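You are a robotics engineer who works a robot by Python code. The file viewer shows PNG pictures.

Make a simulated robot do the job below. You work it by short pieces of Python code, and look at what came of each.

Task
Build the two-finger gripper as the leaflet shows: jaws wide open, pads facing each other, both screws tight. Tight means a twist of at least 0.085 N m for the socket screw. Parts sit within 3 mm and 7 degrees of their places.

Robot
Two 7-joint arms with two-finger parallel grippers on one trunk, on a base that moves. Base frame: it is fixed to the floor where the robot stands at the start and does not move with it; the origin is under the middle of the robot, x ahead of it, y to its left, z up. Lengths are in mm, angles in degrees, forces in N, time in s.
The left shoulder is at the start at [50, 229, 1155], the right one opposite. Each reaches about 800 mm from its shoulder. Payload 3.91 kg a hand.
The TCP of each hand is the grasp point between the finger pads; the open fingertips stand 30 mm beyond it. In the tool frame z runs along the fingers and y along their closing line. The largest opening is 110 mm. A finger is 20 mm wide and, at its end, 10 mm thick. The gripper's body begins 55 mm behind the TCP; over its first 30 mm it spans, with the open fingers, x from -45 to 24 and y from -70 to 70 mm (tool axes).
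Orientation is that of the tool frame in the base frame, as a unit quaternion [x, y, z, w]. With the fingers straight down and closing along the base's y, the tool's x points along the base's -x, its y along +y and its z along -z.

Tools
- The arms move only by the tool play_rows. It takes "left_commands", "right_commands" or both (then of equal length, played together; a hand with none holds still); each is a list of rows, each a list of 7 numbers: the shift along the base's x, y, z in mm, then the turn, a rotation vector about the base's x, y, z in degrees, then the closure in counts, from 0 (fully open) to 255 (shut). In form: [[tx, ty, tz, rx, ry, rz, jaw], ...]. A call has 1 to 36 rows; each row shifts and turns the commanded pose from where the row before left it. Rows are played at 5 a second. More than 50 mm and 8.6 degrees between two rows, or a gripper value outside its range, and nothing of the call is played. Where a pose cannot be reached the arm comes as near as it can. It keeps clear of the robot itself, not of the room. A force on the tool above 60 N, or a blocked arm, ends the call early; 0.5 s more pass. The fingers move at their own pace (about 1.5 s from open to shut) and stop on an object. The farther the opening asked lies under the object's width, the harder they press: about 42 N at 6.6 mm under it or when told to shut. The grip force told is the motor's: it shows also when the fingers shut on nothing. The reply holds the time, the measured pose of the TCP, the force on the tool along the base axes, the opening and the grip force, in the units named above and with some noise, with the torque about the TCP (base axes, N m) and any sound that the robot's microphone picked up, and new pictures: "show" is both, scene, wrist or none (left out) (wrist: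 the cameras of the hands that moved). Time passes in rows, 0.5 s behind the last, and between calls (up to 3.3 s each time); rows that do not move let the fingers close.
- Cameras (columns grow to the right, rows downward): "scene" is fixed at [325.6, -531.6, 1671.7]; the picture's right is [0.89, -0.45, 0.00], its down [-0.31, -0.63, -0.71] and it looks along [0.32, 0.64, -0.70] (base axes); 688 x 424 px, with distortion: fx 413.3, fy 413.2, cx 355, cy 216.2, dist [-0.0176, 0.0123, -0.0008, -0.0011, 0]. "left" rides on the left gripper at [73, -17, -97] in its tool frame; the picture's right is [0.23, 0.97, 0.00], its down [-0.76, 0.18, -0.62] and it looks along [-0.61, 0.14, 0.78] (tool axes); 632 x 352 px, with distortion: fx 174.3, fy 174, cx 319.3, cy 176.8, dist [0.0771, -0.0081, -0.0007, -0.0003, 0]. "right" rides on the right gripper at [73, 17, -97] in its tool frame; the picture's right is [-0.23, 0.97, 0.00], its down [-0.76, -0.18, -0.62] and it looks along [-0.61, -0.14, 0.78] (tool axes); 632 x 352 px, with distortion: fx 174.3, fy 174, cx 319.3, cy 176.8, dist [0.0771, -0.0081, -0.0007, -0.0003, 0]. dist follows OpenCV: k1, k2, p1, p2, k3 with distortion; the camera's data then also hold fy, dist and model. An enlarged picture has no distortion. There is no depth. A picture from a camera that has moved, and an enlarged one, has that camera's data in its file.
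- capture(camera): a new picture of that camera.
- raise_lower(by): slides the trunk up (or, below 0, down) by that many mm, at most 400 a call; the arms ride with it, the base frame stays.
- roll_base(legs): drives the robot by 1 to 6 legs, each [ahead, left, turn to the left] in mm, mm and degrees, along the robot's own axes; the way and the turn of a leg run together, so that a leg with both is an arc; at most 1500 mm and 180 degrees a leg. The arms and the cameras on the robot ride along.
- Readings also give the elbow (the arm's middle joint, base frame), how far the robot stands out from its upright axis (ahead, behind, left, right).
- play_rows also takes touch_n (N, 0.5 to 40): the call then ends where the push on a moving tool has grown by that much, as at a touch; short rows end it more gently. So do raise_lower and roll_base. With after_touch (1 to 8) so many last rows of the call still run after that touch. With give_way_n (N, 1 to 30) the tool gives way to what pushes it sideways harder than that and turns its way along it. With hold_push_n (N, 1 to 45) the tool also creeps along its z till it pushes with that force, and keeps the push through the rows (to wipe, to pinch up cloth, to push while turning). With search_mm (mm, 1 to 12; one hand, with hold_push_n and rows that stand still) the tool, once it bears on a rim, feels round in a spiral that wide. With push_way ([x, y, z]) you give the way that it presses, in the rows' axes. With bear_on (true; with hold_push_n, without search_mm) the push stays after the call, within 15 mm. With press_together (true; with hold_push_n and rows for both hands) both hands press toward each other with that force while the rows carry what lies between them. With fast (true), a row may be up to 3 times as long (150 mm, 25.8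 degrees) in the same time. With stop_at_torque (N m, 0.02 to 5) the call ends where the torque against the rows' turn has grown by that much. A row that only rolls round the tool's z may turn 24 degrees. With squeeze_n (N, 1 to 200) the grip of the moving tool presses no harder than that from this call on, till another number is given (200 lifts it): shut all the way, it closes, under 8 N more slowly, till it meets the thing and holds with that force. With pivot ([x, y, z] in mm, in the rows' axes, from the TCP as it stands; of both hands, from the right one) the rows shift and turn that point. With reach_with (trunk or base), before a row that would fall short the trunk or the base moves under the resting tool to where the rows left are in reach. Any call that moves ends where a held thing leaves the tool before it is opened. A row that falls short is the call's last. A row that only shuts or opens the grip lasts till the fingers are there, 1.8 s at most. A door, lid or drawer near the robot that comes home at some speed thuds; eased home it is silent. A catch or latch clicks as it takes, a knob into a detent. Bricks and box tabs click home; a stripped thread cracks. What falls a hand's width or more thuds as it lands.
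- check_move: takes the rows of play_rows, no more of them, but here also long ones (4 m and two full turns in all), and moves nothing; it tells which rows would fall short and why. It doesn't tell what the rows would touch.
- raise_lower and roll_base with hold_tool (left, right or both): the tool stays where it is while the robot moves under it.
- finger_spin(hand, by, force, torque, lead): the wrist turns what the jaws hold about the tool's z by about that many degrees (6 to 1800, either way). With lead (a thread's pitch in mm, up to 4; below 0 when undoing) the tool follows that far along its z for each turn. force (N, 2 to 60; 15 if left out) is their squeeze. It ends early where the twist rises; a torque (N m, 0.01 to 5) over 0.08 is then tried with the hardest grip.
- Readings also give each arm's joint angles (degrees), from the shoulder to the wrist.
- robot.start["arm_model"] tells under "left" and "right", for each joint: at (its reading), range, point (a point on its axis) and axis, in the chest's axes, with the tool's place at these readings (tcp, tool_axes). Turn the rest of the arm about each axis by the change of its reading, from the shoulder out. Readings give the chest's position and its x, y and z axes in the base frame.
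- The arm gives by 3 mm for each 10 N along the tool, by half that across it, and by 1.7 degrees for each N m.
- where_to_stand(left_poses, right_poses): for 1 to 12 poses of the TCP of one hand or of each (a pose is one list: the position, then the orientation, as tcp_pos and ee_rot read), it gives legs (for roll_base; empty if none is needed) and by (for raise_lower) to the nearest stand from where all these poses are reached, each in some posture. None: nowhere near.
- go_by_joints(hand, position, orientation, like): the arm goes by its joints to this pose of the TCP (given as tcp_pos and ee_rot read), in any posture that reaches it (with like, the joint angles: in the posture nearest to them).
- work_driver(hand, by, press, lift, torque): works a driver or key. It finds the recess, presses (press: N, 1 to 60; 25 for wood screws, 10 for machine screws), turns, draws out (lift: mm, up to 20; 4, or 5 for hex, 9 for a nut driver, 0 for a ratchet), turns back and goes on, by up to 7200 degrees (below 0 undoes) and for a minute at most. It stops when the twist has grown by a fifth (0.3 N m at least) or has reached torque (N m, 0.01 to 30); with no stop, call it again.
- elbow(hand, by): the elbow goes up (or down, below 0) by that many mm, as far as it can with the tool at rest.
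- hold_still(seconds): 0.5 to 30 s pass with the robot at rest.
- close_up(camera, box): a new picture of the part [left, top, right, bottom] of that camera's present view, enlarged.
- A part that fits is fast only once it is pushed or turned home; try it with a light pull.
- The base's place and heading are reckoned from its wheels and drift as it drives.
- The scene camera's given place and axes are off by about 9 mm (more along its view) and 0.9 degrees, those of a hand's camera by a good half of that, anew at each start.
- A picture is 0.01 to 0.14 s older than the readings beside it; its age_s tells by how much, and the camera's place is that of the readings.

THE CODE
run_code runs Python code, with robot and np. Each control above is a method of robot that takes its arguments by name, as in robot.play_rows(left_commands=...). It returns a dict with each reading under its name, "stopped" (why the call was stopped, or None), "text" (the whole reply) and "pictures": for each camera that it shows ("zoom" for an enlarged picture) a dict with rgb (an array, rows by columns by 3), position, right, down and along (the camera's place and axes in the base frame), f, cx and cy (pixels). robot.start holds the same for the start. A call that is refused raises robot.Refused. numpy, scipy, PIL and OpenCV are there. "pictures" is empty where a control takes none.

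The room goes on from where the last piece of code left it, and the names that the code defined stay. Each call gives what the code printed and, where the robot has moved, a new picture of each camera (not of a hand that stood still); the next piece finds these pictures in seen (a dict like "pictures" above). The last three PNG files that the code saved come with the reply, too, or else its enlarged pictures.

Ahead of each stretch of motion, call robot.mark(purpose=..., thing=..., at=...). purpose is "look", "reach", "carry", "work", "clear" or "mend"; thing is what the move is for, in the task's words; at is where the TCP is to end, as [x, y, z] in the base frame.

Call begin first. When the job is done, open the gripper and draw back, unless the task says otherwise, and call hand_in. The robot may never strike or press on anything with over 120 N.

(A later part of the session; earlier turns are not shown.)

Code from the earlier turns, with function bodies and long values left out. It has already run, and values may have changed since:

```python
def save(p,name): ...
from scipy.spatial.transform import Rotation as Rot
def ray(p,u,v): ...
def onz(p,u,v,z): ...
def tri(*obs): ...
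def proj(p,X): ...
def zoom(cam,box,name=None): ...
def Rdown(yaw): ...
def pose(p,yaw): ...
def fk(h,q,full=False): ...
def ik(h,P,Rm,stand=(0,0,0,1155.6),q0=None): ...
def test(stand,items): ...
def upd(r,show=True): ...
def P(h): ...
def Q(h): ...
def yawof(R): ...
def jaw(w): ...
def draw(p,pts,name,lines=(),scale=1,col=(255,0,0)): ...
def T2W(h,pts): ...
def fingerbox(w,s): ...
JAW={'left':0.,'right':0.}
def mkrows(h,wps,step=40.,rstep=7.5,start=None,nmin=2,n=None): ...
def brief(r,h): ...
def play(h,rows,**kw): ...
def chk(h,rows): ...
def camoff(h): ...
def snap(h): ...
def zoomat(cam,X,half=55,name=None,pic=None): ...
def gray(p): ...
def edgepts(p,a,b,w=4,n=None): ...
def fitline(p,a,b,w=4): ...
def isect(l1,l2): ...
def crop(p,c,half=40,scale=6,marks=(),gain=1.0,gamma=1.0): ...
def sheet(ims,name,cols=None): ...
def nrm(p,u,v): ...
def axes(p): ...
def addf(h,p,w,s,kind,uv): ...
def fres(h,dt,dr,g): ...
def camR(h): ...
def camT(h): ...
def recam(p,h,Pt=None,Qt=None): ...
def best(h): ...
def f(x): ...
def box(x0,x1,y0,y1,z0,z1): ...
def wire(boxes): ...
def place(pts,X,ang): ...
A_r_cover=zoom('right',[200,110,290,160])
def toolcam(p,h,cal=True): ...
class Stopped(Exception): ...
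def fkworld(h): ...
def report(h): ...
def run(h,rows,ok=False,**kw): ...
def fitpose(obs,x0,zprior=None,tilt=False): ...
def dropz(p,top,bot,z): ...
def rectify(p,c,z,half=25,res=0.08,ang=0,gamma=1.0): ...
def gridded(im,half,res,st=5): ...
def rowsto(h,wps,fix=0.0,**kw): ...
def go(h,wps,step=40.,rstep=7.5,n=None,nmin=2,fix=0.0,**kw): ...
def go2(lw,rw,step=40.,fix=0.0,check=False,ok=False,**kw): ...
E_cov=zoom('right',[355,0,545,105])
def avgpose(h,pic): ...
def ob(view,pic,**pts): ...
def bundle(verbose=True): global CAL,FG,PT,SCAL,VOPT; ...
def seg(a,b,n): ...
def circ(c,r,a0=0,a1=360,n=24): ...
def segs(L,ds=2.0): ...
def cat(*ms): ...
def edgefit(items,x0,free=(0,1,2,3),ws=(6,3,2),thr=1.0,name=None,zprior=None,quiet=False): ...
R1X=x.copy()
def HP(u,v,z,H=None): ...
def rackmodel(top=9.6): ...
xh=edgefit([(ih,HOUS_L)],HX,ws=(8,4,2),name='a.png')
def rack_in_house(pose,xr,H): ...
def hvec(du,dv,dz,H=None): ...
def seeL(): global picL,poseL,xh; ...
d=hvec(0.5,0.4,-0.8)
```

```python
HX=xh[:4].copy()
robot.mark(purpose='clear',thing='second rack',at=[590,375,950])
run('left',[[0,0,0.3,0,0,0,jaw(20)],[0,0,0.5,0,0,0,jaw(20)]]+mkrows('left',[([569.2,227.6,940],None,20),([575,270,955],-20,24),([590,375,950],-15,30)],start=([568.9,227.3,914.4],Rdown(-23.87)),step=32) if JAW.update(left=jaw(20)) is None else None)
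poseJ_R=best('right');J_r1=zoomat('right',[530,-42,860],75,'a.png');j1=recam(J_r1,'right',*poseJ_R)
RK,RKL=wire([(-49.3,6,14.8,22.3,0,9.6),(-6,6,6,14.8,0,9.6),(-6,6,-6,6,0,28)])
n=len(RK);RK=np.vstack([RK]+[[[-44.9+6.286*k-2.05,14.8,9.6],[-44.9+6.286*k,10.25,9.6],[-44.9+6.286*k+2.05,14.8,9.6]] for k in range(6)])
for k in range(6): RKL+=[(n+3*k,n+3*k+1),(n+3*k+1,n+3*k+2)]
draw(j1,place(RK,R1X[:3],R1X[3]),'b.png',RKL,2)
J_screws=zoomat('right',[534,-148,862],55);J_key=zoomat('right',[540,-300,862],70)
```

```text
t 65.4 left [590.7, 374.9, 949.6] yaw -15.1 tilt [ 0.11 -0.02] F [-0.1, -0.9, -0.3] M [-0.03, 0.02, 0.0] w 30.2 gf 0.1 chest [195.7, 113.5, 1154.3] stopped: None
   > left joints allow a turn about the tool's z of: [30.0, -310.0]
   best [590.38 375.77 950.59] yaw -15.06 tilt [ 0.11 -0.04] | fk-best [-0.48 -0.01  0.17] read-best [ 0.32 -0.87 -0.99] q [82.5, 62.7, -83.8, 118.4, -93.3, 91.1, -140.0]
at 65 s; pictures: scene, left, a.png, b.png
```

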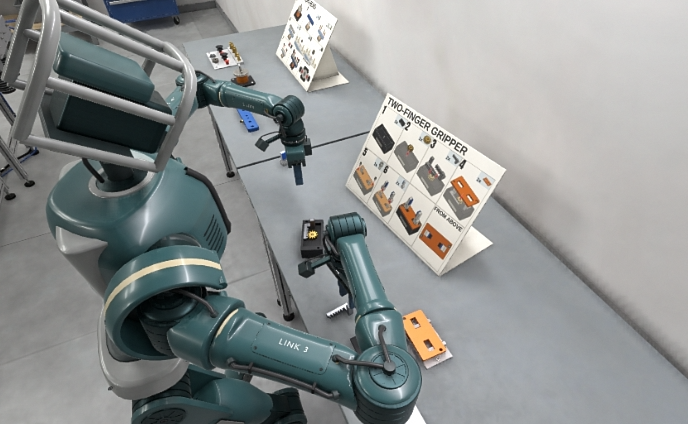

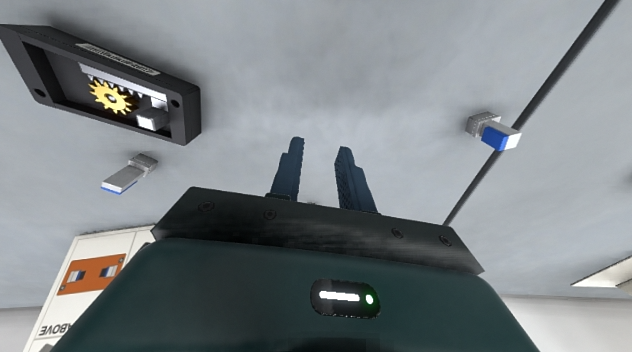

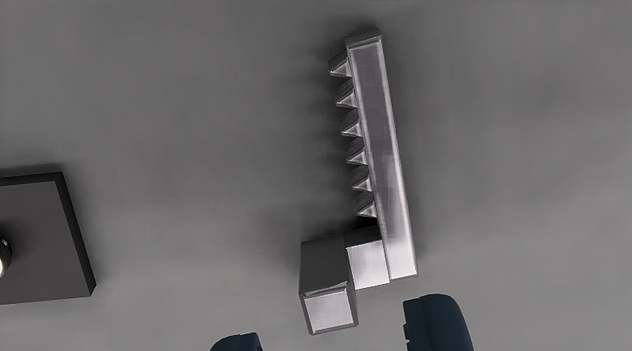

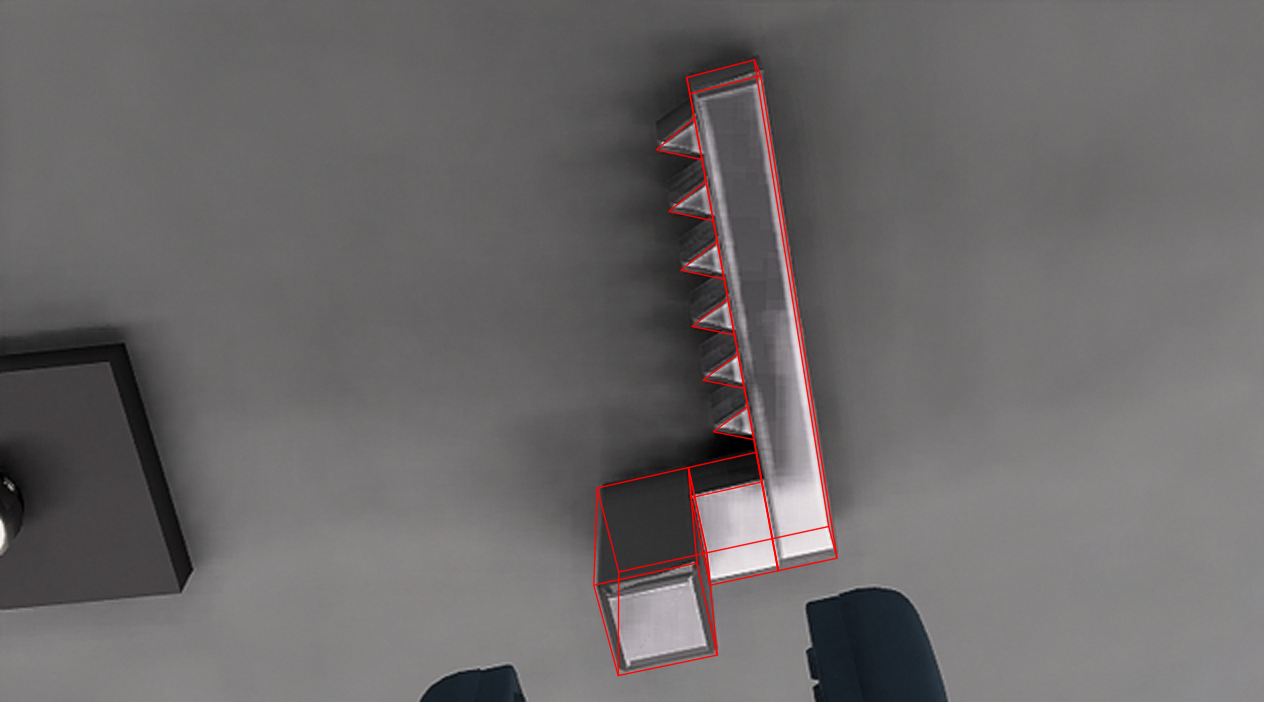

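```python
robot.mark(purpose='reach',thing='first rack',at=[548.9,-45.8,892])
go('right',[([548.9,-45.4,908],6.5,26),([548.9,-45.4,892.3],6.5,22)],step=14,touch_n=6)
run('right',[[0,0,0,0,0,0,255]]*2)
poseK=best('right');K1=zoomat('right',T2W('right',[22,8,32]),75,'a.png')
```

```text
t 67.5 right [547.9, -47.7, 891.7] yaw 6.7 tilt [0. 0.] F [0.5, -0.4, -0.1] M [0.0, -0.01, -0.01] w 22.8 gf 0.1 chest [195.7, 113.5, 1154.3] stopped: None
   > right joints allow a turn about the tool's z of: [280.0, -60.0]
   best [548.12 -45.81 892.34] yaw 6.69 tilt [-0.02  0.06] | fk-best [-0.17  0.45  0.37] read-best [-0.22 -1.89 -0.64] q [81.0, 48.6, -94.9, 125.2, -101.6, 83.9, -108.8]
t 68.3 right [547.9, -47.6, 891.7] yaw 6.7 tilt [0. 0.] F [-0.5, -0.2, -0.3] M [-0.03, -0.02, -0.03] w 11.1 gf 42.2 chest [195.7, 113.6, 1154.3] stopped: None
   > right joints allow a turn about the tool's z of: [280.0, -60.0]
   best [548.13 -45.77 892.35] yaw 6.69 tilt [-0.01  0.06] | fk-best [-0.17  0.41  0.37] read-best [-0.23 -1.83 -0.65] q [81.0, 48.6, -94.9, 125.2, -101.6, 83.9, -108.8]
at 68 s; pictures: scene, right, a.png
```

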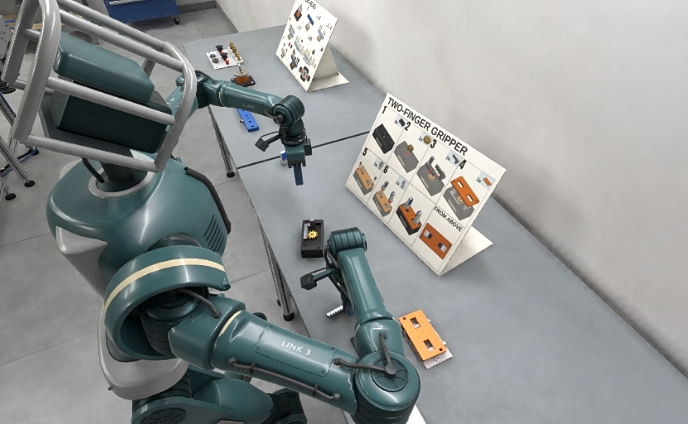

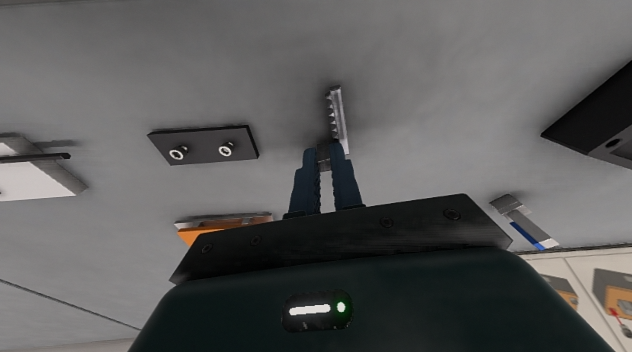

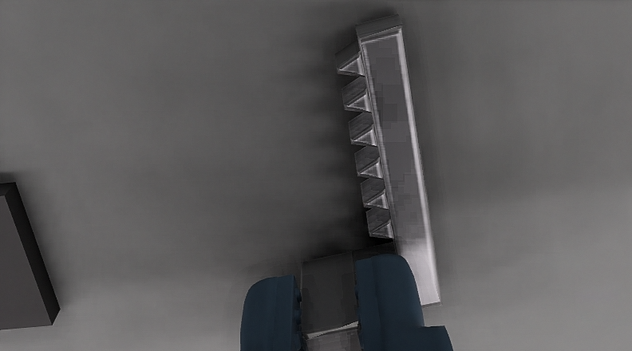

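```python
K_screws=zoomat('right',[534,-148,862],60)
robot.mark(purpose='carry',thing='first rack',at=HP(-35.5,0,914).tolist())
yw=HX[3]-180
rows=rowsto('right',[([548,-42,915],2,0),([545,40,945],-55,0),(HP(-38,0,946),yw+5,0),(HP(-35,0,931),yw,0)],step=30);chk('right',rows)
run('right',rows)
poseR=best('right');M_h=zoomat('right',HP(0,0,882),110,'a.png');M_r=zoomat('right',T2W('right',[22,8,32]),75,'b.png')
```

```text
30 rows: every row is in reach
t 74.8 right [542.0, 163.9, 930.5] yaw -114.1 tilt [0.29 0.19] F [-0.5, -0.1, -0.8] M [0.04, 0.0, 0.03] w 11.1 gf 42.3 chest [197.1, 113.6, 1156.8] stopped: None
   > right joints allow a turn about the tool's z of: [140.0, -200.0]
   best [541.71 163.5  930.85] yaw -114.09 tilt [0.3  0.09] | fk-best [-0.29 -0.25  0.11] read-best [ 0.29  0.4  -0.35] q [81.9, 8.2, -88.9, 104.5, -98.1, 91.9, 30.6]
at 75 s; pictures: scene, right, a.png, b.png
```

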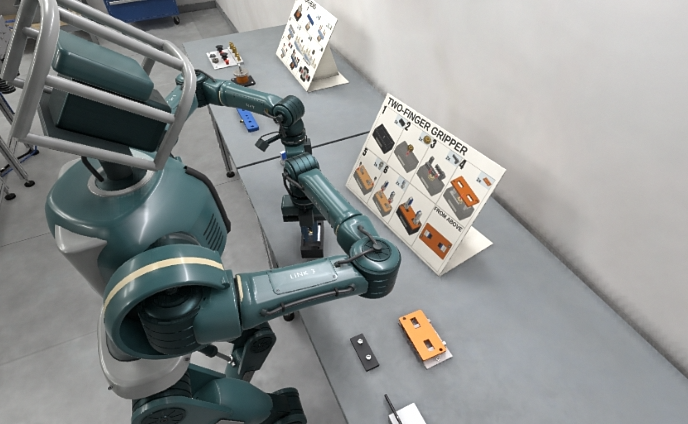

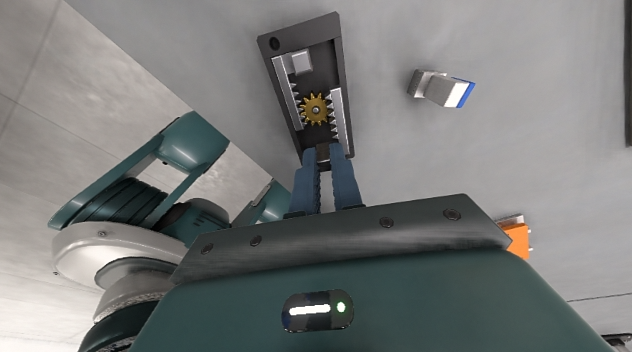

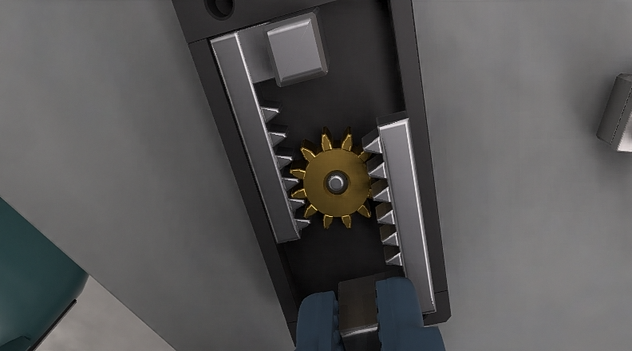

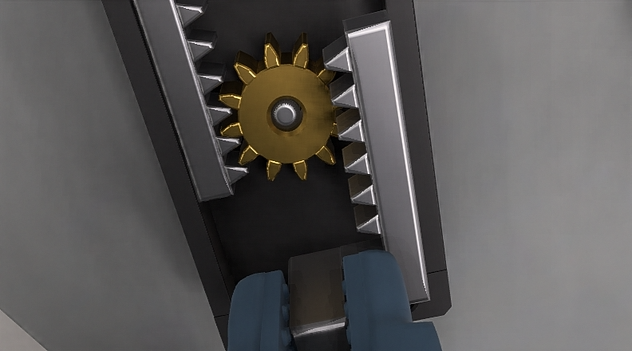

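```python
k1=recam(K1,'right',[0,0,0],0);mr=recam(M_r,'right',[0,0,0],0)
def rackmodel2(top=9.6):
    L=[([-48,22.3,top-.5],[4,22.3,top-.5]),([-49.3,15.5,0],[-49.3,21.5,0]),([-48,14.8,top-.4],[-47.2,14.8,top-.4])]
    for k in range(6):
        c=-44.9+6.286*k;L+=[([c+1.85,14.2,top-.3],[c+.7,10.8,top-.3])]
    return segs(L,0.8)
RACK2=rackmodel2()
a1=edgefit([(k1,RACK2)],[0.8,0,-42.3,0],ws=(5,3,2),zprior=(-42.3,.1))
a2=edgefit([(mr,RACK2)],a1[:4],ws=(4,3,2),zprior=(-42.3,.1))
sheet([gridded(rectify(k1,[-22,8],-32.7,(36,22),.06,gamma=.7),(36,22),.06,2),gridded(rectify(mr,[-22,8],-32.7,(36,22),.06,gamma=.7),(36,22),.06,2)],'b.png',1)
HOUS_R=cat(segs([([-45,-27.9,0],[51,-27.9,0]),([-45,27.9,0],[51,27.9,0]),([54,-25,0],[54,25,0]),([41.9,-21,0],[41.9,-8,0]),([20,-22.7,0],[40,-22.7,0]),([-30,22.7,0],[-16,22.7,0])]),circ([47.9,17,-.55],3.0))
def seeR(model=None,box=[200,0,480,175],name='a.png'):
    global poseR,xh,picR
    poseR=best('right');picR=recam(zoom('right',box),'right',*poseR)
    xh=edgefit([(picR,model or HOUS_R)],xh[:4],ws=(8,4,2),name=name)
seeR()
XR_R=a2.copy()
l,a=rack_in_house(poseR,XR_R,xh)
mg=recam(M_r,'right',*poseR);gx=edgefit([(mg,cat(circ([0,0,0],4.08,n=48),*[circ([0,0,0],9.55,a+8,a+22,4) for a in (-30,0,30,60,90,120,150,180)]))],[xh[0],xh[1],xh[2]-.4,xh[3]],free=(0,1,2),ws=(4,2),zprior=(xh[2]-.4,.1))
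print('gear in housing',hvec(0,0,0)+Rot.from_euler('z',-xh[3],degrees=True).apply(gx[:3]-xh[:3]))
sheet([gridded(rectify(mg,xh,xh[2]-.4,20,.05,ang=xh[3]),20,.05,2)],'c.png')
```

```text
edgefit [ -0.12  -0.44 -42.3   -0.02   0.     0.  ] n 96 med 0.30 sd [0.05 0.03 0.05 0.05]
edgefit [  0.23  -1.06 -43.19   0.06   0.     0.  ] n 96 med 0.04 sd [0.07 0.03 0.22 0.05]
edgefit [555.48 193.78 882.01  65.94   0.     0.  ] n 151 med 0.09 sd [0.02 0.03 0.12 0.04]
rack in housing: u -33.33 v 1.10 z 5.65 ang -179.98 slope -0.20
edgefit [555.61 193.57 881.61  65.94   0.     0.  ] n 75 med 0.18 sd [0.03 0.03 0.05]
gear in housing [-0.13 -0.21 -0.4 ]
at 75 s; pictures: b.png, a.png, c.png
```

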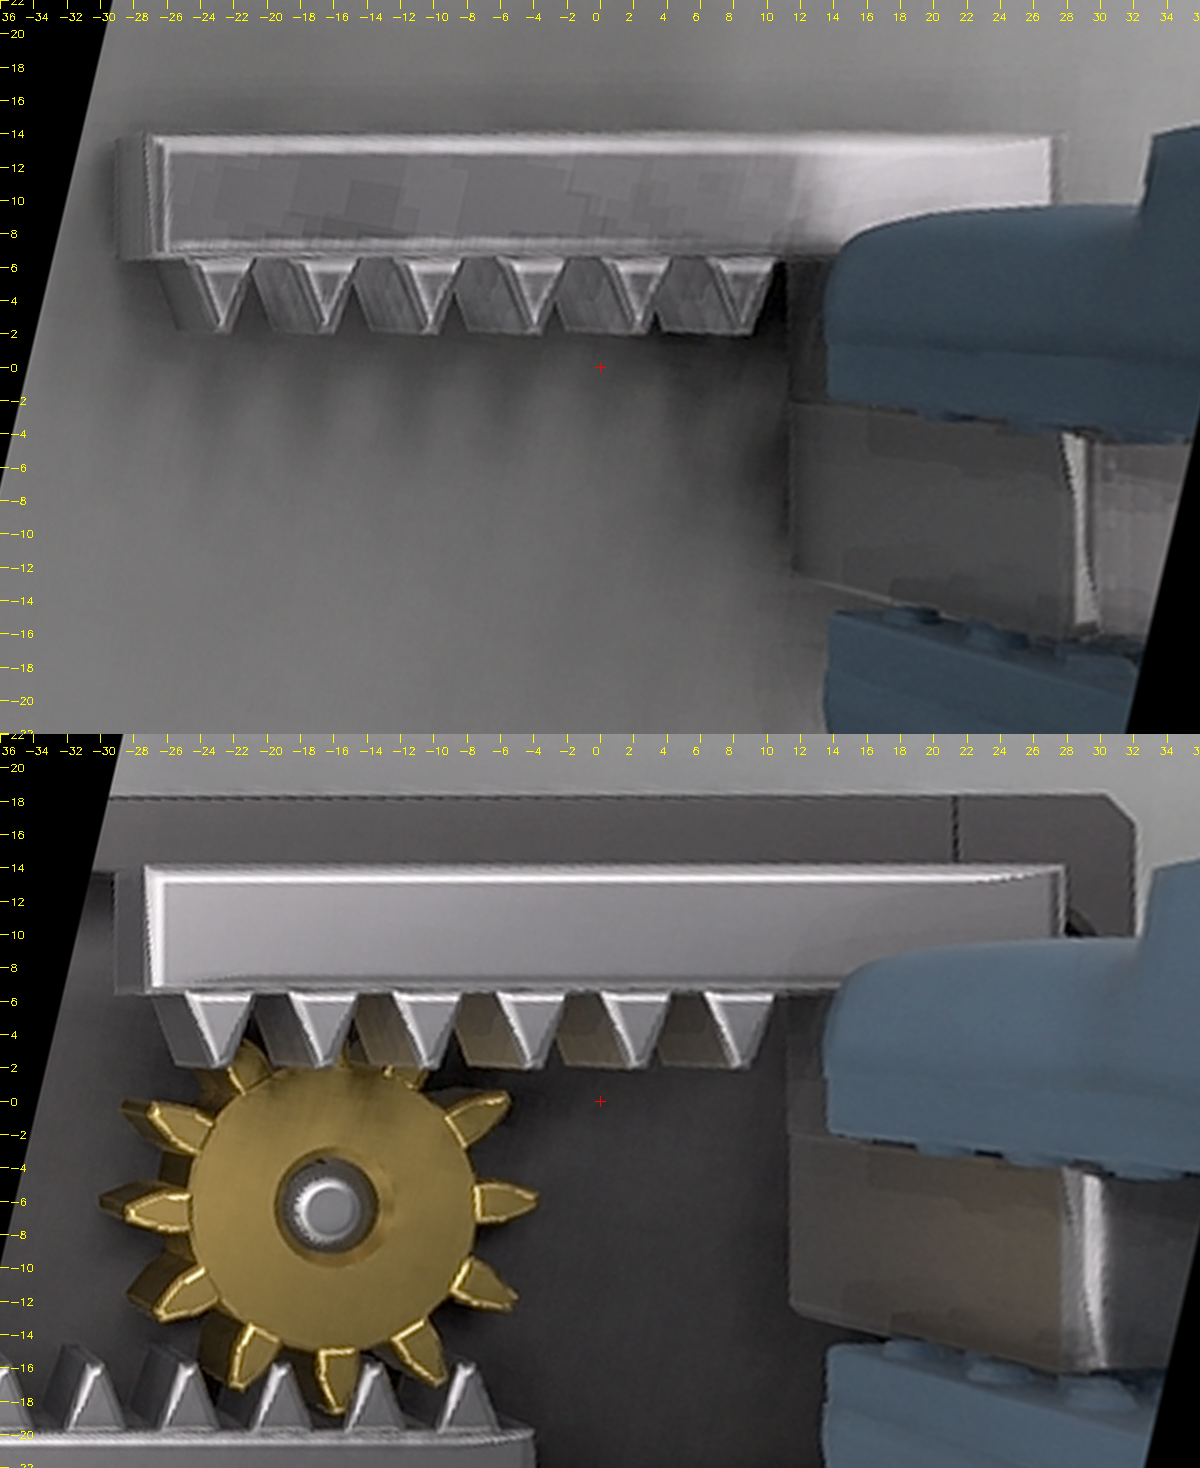

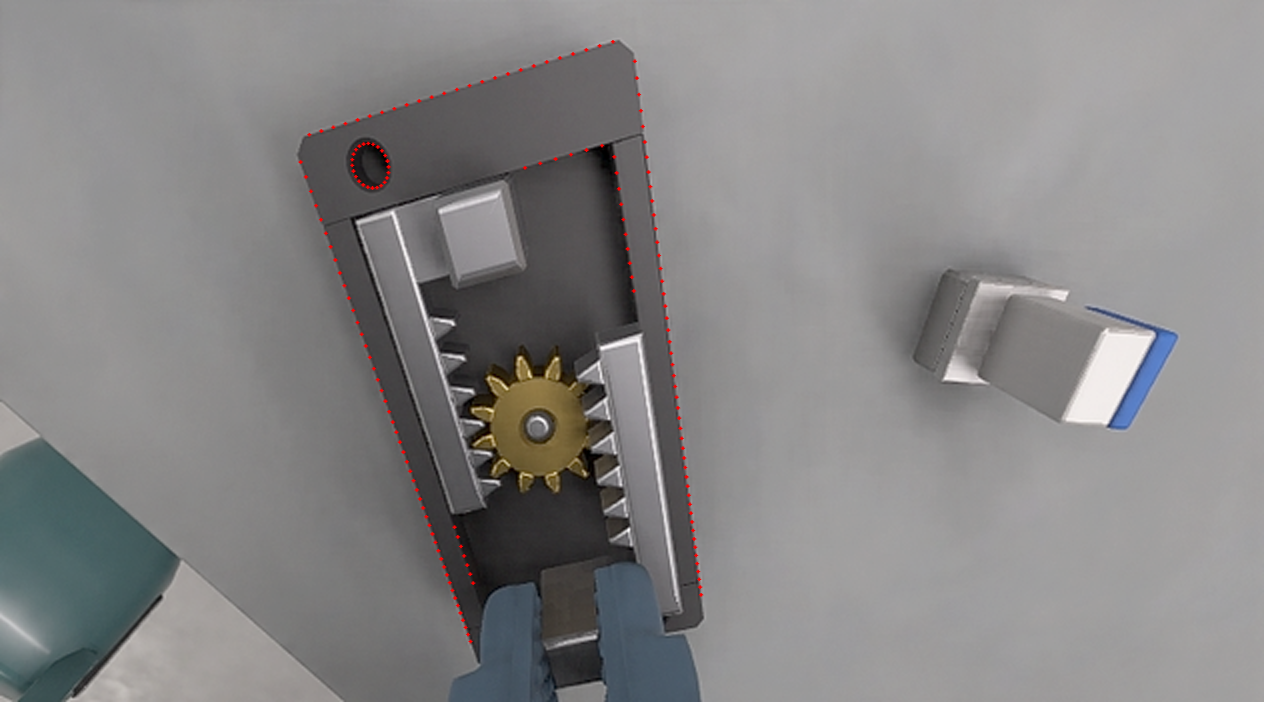

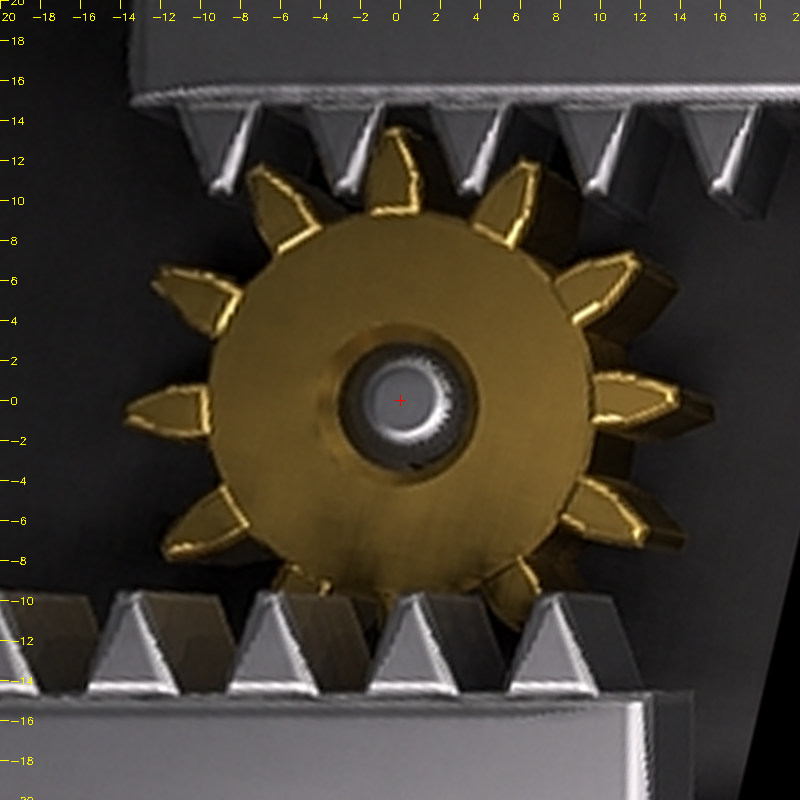

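```python
XR_R=np.array([0,-0.1,-42.3,0.05]);HX=xh[:4].copy()
l,a=rack_in_house(poseR,XR_R,xh)
d=hvec(-35.2-l[0]+0.7,0.05-l[1],1.8-l[2]);print(d)
run('right',[[*(d*.6),0,0,0,255],[*(d*.4),0,0,0,255]])
seeR();l,a=rack_in_house(poseR,XR_R,xh)
```

```text
rack in housing: u -33.11 v 0.15 z 6.54 ang -179.99 slope -0.20
[-0.48 -1.31 -4.74]
t 75.5 right [541.8, 161.8, 926.8] yaw -114.0 tilt [0.29 0.19] F [-0.5, 0.3, -0.4] M [-0.03, 0.01, 0.03] w 11.1 gf 42.3 chest [197.1, 113.5, 1156.8] stopped: None
   > right joints allow a turn about the tool's z of: [150.0, -200.0]
   best [540.95 162.32 927.14] yaw -114.04 tilt [0.25 0.12] | fk-best [-0.35  0.03  0.14] read-best [ 0.85 -0.52 -0.34] q [81.5, 8.4, -89.2, 104.7, -98.5, 91.6, 30.6]
edgefit [554.99 193.59 881.96  66.02   0.     0.  ] n 157 med 0.08 sd [0.02 0.03 0.11 0.04]
rack in housing: u -34.12 v 0.08 z 2.88 ang 180.00 slope -0.21
at 76 s; pictures: scene, right, a.png
```

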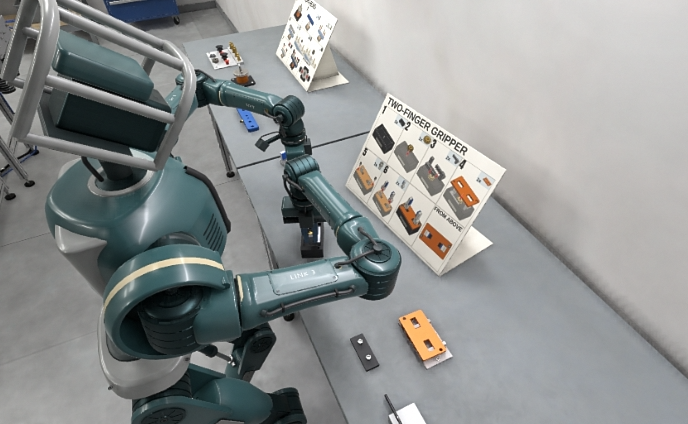

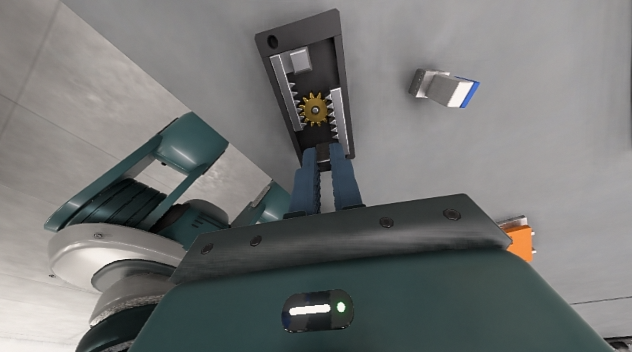

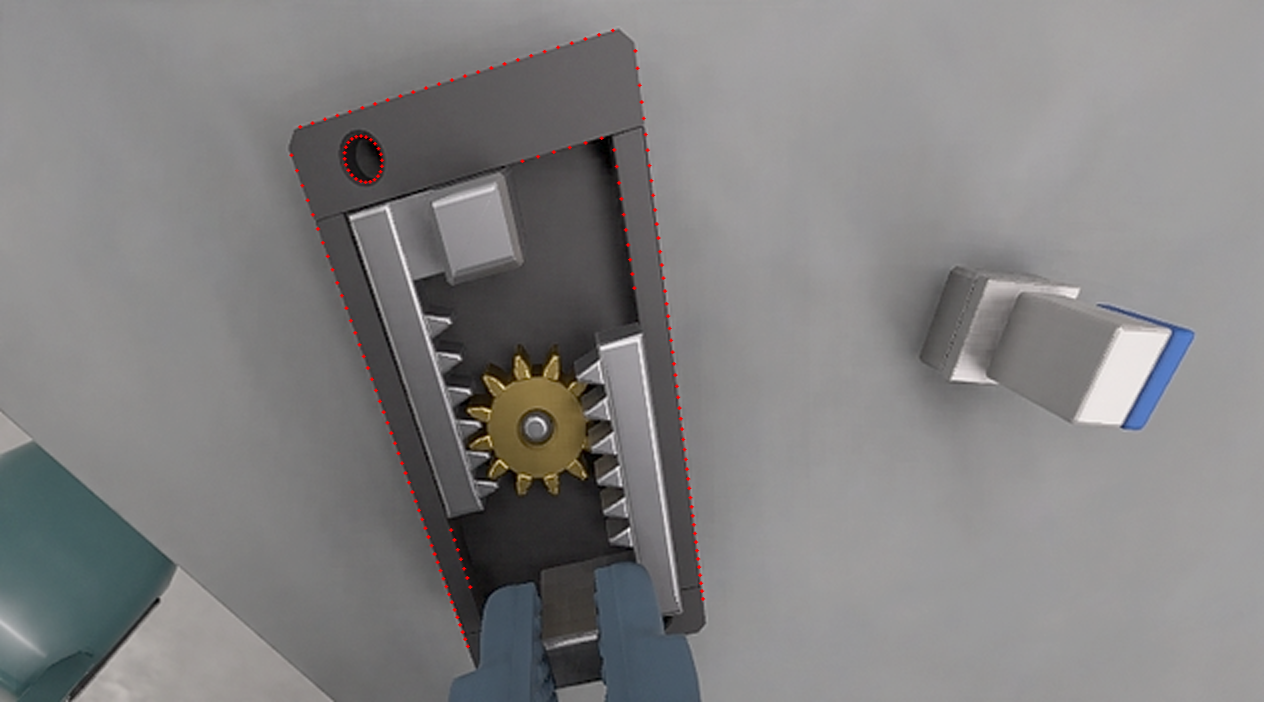

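```python
d=hvec(-0.9,0,-1.8)
run('right',[[*d,0,0,0,255]]+[[0,0,-1.5,0,0,0,255]]*9,ok=True,touch_n=6)
seeR();l,a=rack_in_house(poseR,XR_R,xh)
```

```text
t 78.2 right [540.8, 160.7, 913.7] yaw -113.9 tilt [ 0.16 -0.03] F [0.1, -0.2, 0.8] M [0.06, 0.0, -0.01] w 11.1 gf 42.1 chest [197.0, 113.5, 1156.7] stopped: stopped in row 10 (right hand): the force on the tool changed by as much as was asked; the commanded pose now lies on the row's line, as far along as the tool got
   > right joints allow a turn about the tool's z of: [150.0, -200.0]
   > stopped in row 10 (right hand): the force on the tool changed by as much as was asked; the commanded pose now lies on the row's line, as far along as the tool got
   best [540.69 160.39 914.08] yaw -113.95 tilt [ 0.08 -0.17] | fk-best [-0.23 -0.11 -0.02] read-best [ 0.11  0.31 -0.38] q [80.4, 8.6, -90.5, 104.4, -99.7, 90.7, 30.2]
edgefit [554.85 193.09 881.56  66.06   0.     0.  ] n 162 med 0.09 sd [0.02 0.02 0.09 0.03]
rack in housing: u -35.71 v -0.33 z -9.78 ang -179.97 slope 0.12
at 78 s; pictures: scene, right, a.png
```

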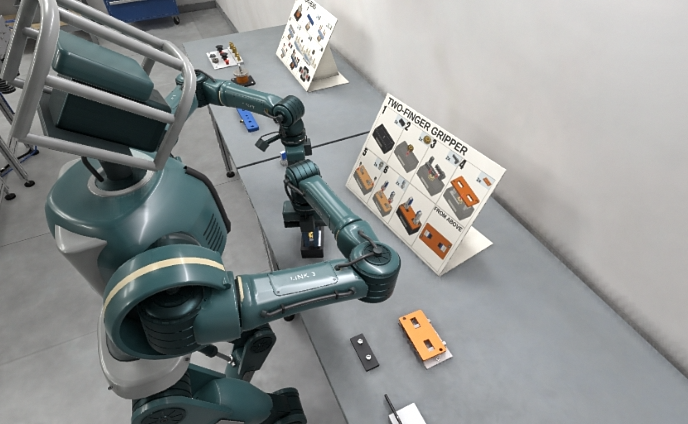

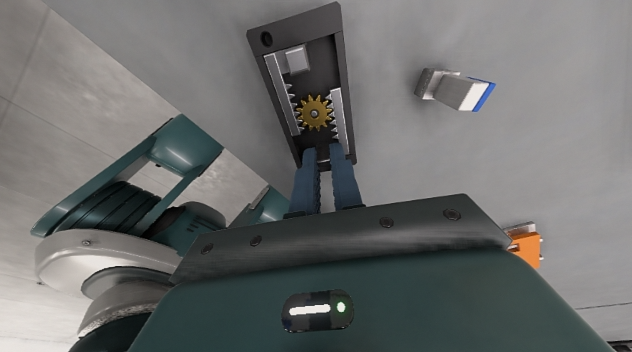

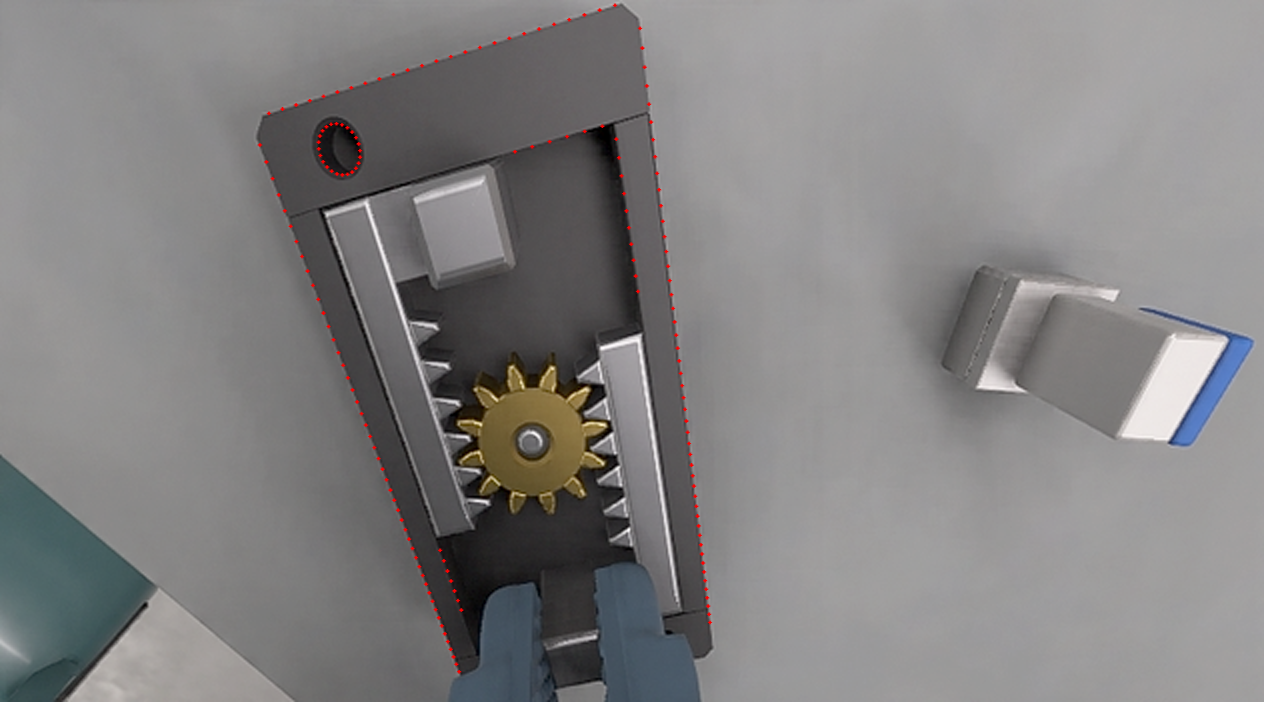

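```python
HX=np.array([555.0,193.3,882,66.03])
N_fA=zoomat('right',[630,125,885],60);poseN=poseR
ac=recam(A_r_cover,'right',*VOPT['AR']);ec=recam(E_cov,'right',*VOPT['ER'])
CC=(PT['c1']+PT['c2'])/2;ca=np.degrees(np.arctan2(*(PT['c1']-PT['c2'])[[1,0]]))-19.54;print(CC,ca)
sheet([gridded(rectify(ac,CC,CC[2],(70,42),.11,ang=ca),(70,42),.11),gridded(rectify(ec,CC,CC[2],(70,42),.11,ang=ca),(70,42),.11)],'a.png',1)
print(dropz(ec,(176,261),(168,256),868.2),dropz(ec,(357,4),(343,14),868.2),dropz(ec,(355,88),(343,86),868.2))
sheet([crop(E_cov,(185,235),50,6),crop(E_cov,(330,60),50,6)],'b.png')
```

```text
[ 659.77 -172.84  868.17] 87.3806805347173
(np.float64(5.550000000049522), np.float64(0.49456868340781285)) (np.float64(5.150000000049886), np.float64(6.764232411547903)) (np.float64(4.20000000005075), np.float64(2.4527177090726395))
at 78 s; pictures: a.png, b.png
```

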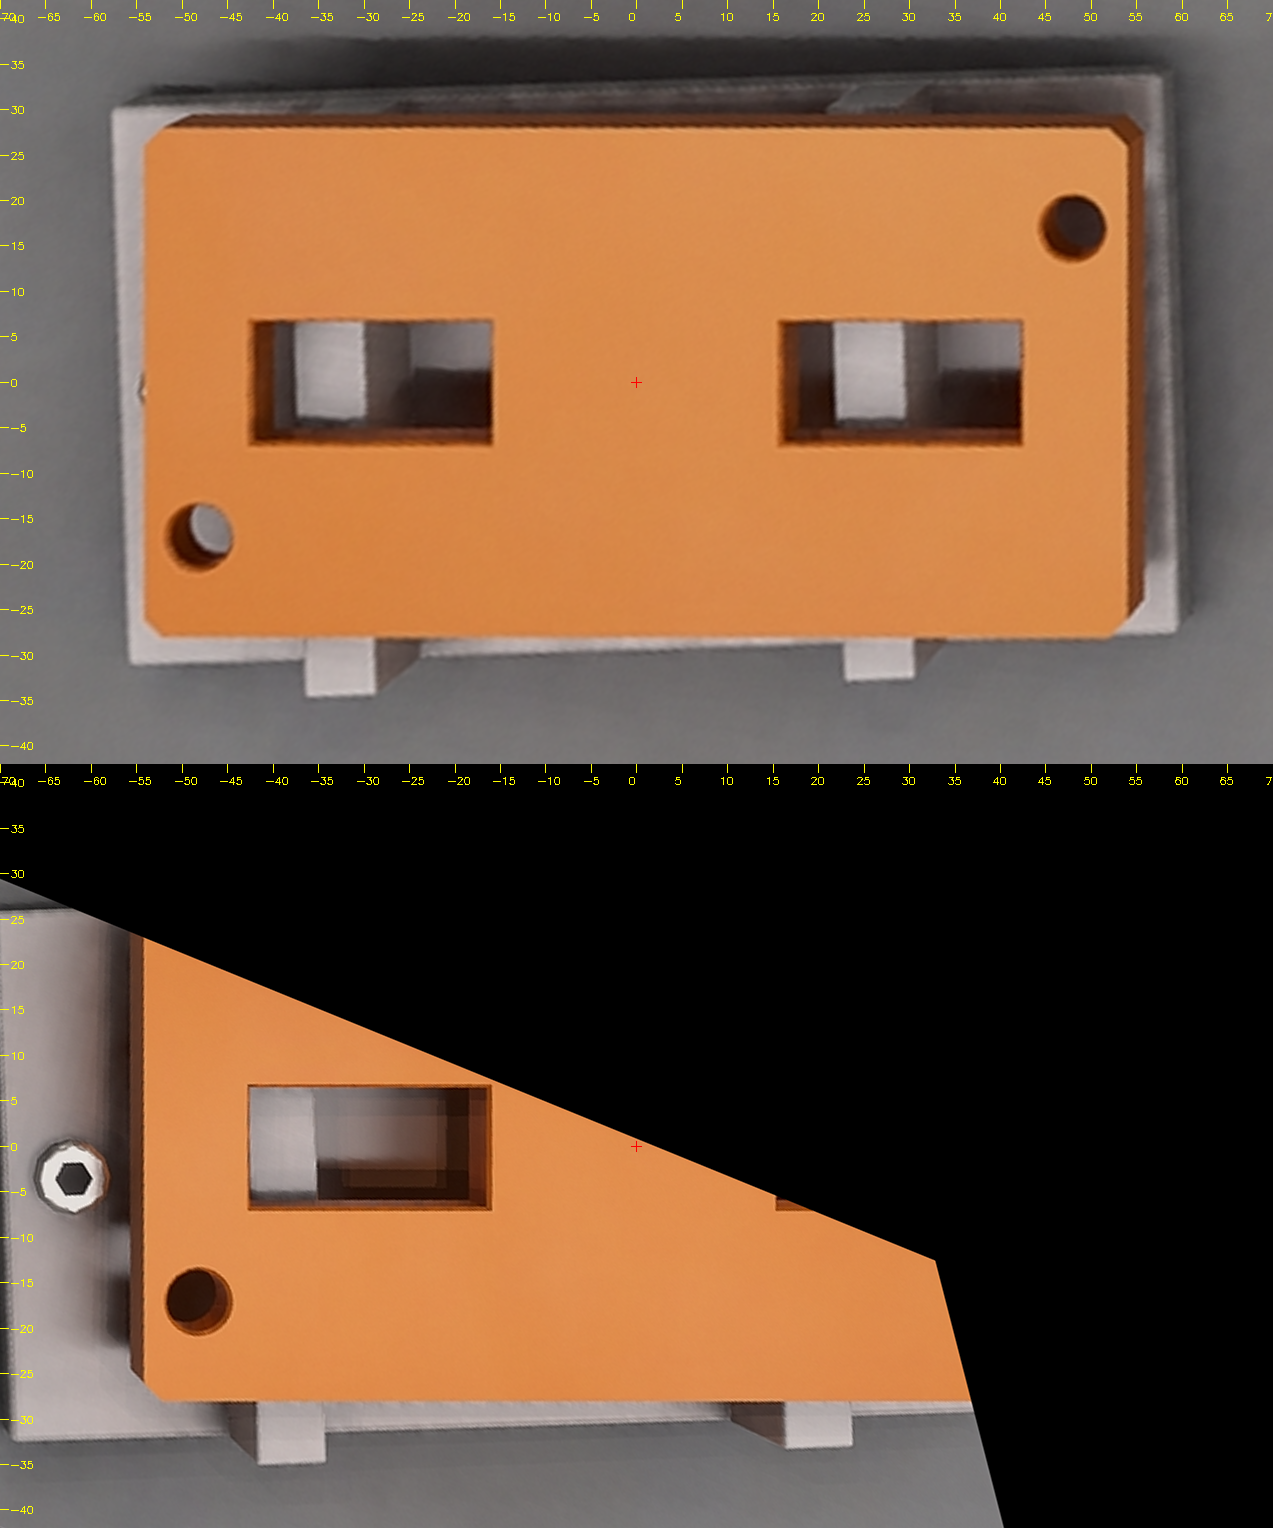

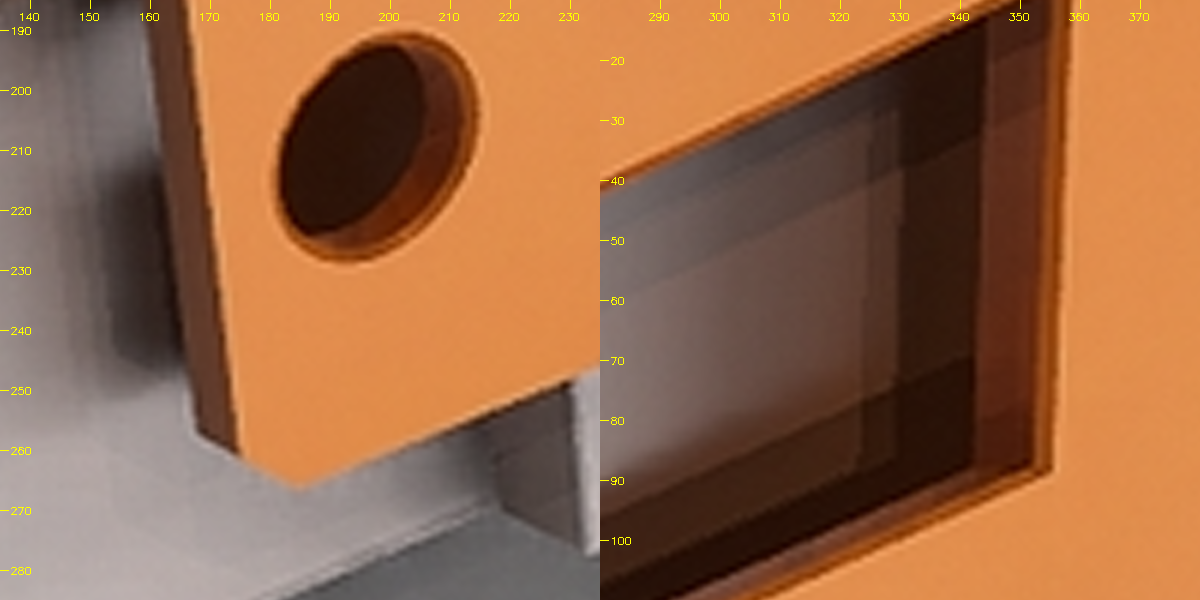

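```python
def release(h,w,wps,step=32,dz=0.4,**kw):
    pb,Qb=best(h);JAW[h]=jaw(w)
    rows=[[0,0,dz/2,0,0,0,jaw(w)],[0,0,dz/2,0,0,0,jaw(w)]]+mkrows(h,wps,start=(pb+[0,0,dz],Rdown(yawof(Qb))),step=step)
    t=robot.check_move(**{h+'_commands':rows})['text'];print(len(rows),t)
    assert 'every row is in reach' in t
    return run(h,rows,**kw)
robot.mark(purpose='reach',thing='cover',at=[659.8,-172.8,893.5])
release('right',20,[([540.7,160.4,940],None,20),([570,60,960],-108,40),([659.8,-172.8,925],-92.6,74)],step=36)
poseO=best('right');O_c=zoom('right',[200,20,460,200],'a.png');O_l=zoomat('left',HP(0,0,882),110,'b.png')
```

```text
15 every row is in reach
t 82.4 right [660.5, -172.1, 924.8] yaw -92.6 tilt [-0.09 -0.24] F [-0.9, 0.3, -0.6] M [-0.03, -0.02, 0.01] w 74.0 gf 0.1 chest [197.1, 113.4, 1156.8] stopped: None
   > right joints allow a turn about the tool's z of: [210.0, -130.0]
   best [ 660.61 -171.8   925.4 ] yaw -92.57 tilt [-0.06 -0.2 ] | fk-best [-0.11  0.03  0.21] read-best [-0.11 -0.3  -0.6 ] q [80.0, 57.5, -84.4, 101.1, -95.9, 88.4, -43.6]
at 82 s; pictures: scene, right, a.png, b.png
```

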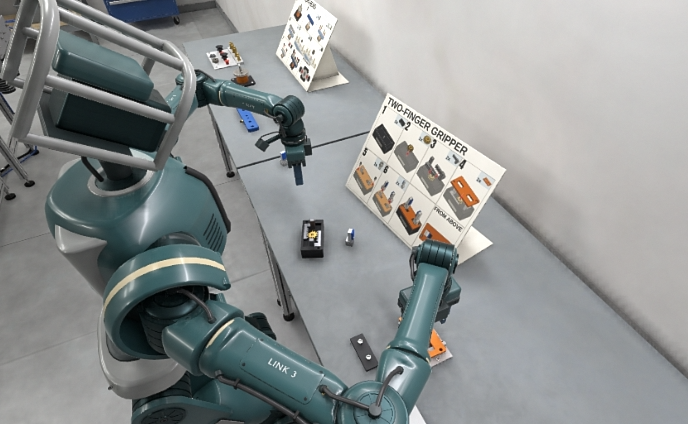

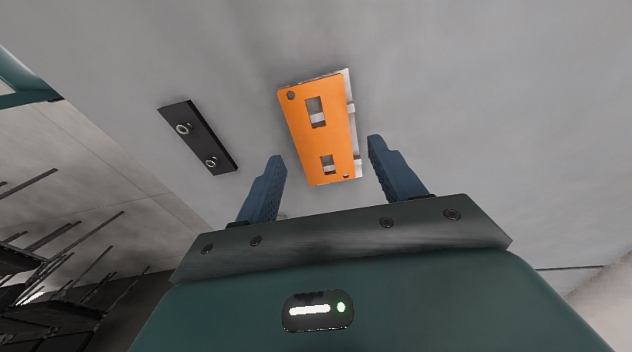

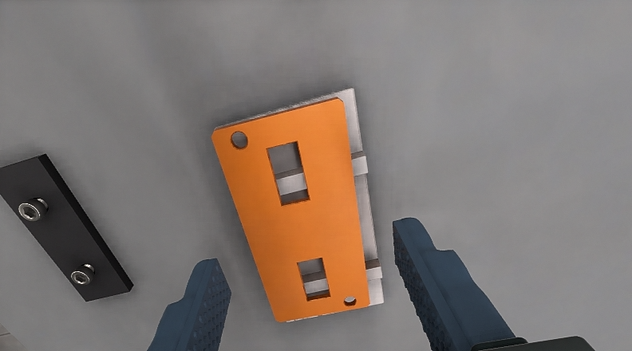

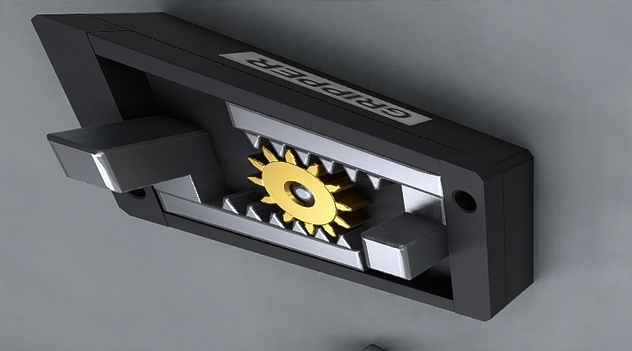

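```python
def slot(sg,z=0): 
    return [([sg*17,6.9,z],[sg*41.5,6.9,z]),([sg*17,-6.9,z],[sg*41.5,-6.9,z]),([sg*15.8,-6,z],[sg*15.8,6,z]),([sg*42.6,-6,z],[sg*42.6,6,z])]
COV=cat(segs([([-50,27.9,0],[50,27.9,0]),([-50,-27.9,0],[50,-27.9,0]),([-54,-24,0],[-54,24,0]),([54,-24,0],[54,24,0])]+slot(1)+slot(-1)),circ([48,17,0],3.7),circ([-48,-17,0],3.7))
xa=edgefit([(ac,COV)],[*CC,ca],ws=(4,2))
oc=recam(O_c,'right',*poseO)
xc=edgefit([(oc,COV)],[*CC,ca],ws=(6,3,2),name='a.png')
xc2=edgefit([(oc,COV)],xc[:4],ws=(3,2),free=range(6))
```

```text
edgefit [ 659.5  -172.51  868.97   87.36    0.      0.  ] n 261 med 0.18 sd [0.06 0.09 0.16 0.03]
edgefit [ 659.37 -172.44  868.62   87.46    0.      0.  ] n 262 med 0.19 sd [0.03 0.05 0.11 0.04]
edgefit [ 659.39 -172.39  868.78   87.42    0.11   -0.29] n 262 med 0.15 sd [0.03 0.05 0.13 0.04 0.32 0.14]
at 82 s; pictures: a.png
```

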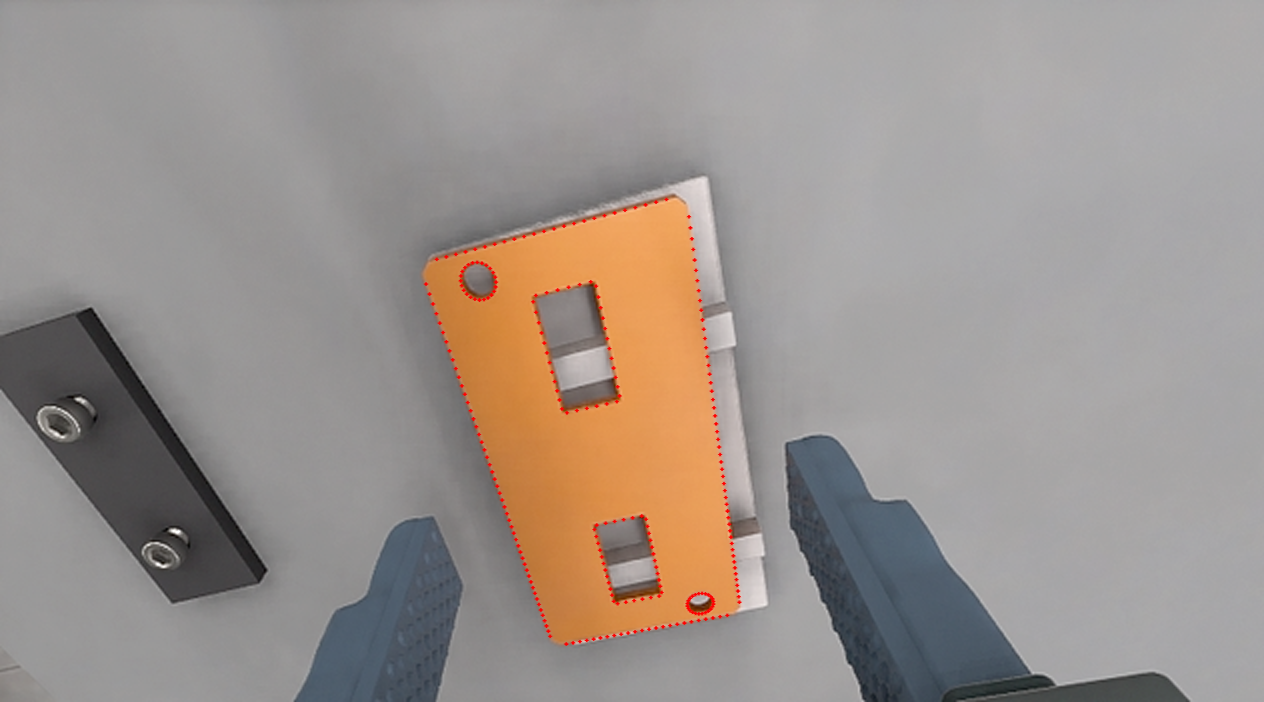

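```python
go('right',[([659.6,-172.4,906],-92.55,70),([659.6,-172.4,893.5],-92.55,66)],step=13,touch_n=6)
poseO2=best('right');oc=recam(zoom('right',[200,20,460,215]),'right',*poseO2)
xc=edgefit([(oc,COV)],xc[:4],ws=(6,3,2),name='a.png');print(poseO2[1].inv().apply(xc[:3]-poseO2[0]))
```

```text
t 84.3 right [660.5, -172.9, 893.0] yaw -92.6 tilt [-0.09 -0.24] F [0.1, 0.1, 0.0] M [0.01, 0.0, -0.04] w 66.0 gf 0.0 chest [196.4, 113.2, 1155.6] stopped: None
   > right joints allow a turn about the tool's z of: [210.0, -130.0]
   best [ 658.76 -172.37  894.15] yaw -92.57 tilt [-0.1  -0.17] | fk-best [-0.62  0.04  0.41] read-best [ 1.74 -0.53 -1.15] q [78.8, 57.4, -88.2, 100.6, -97.4, 83.8, -43.5]
edgefit [ 659.59 -172.65  869.03   87.42    0.      0.  ] n 251 med 0.22 sd [0.03 0.06 0.08 0.04]
[-0.16  0.88 25.12]
at 84 s; pictures: scene, right, a.png
```

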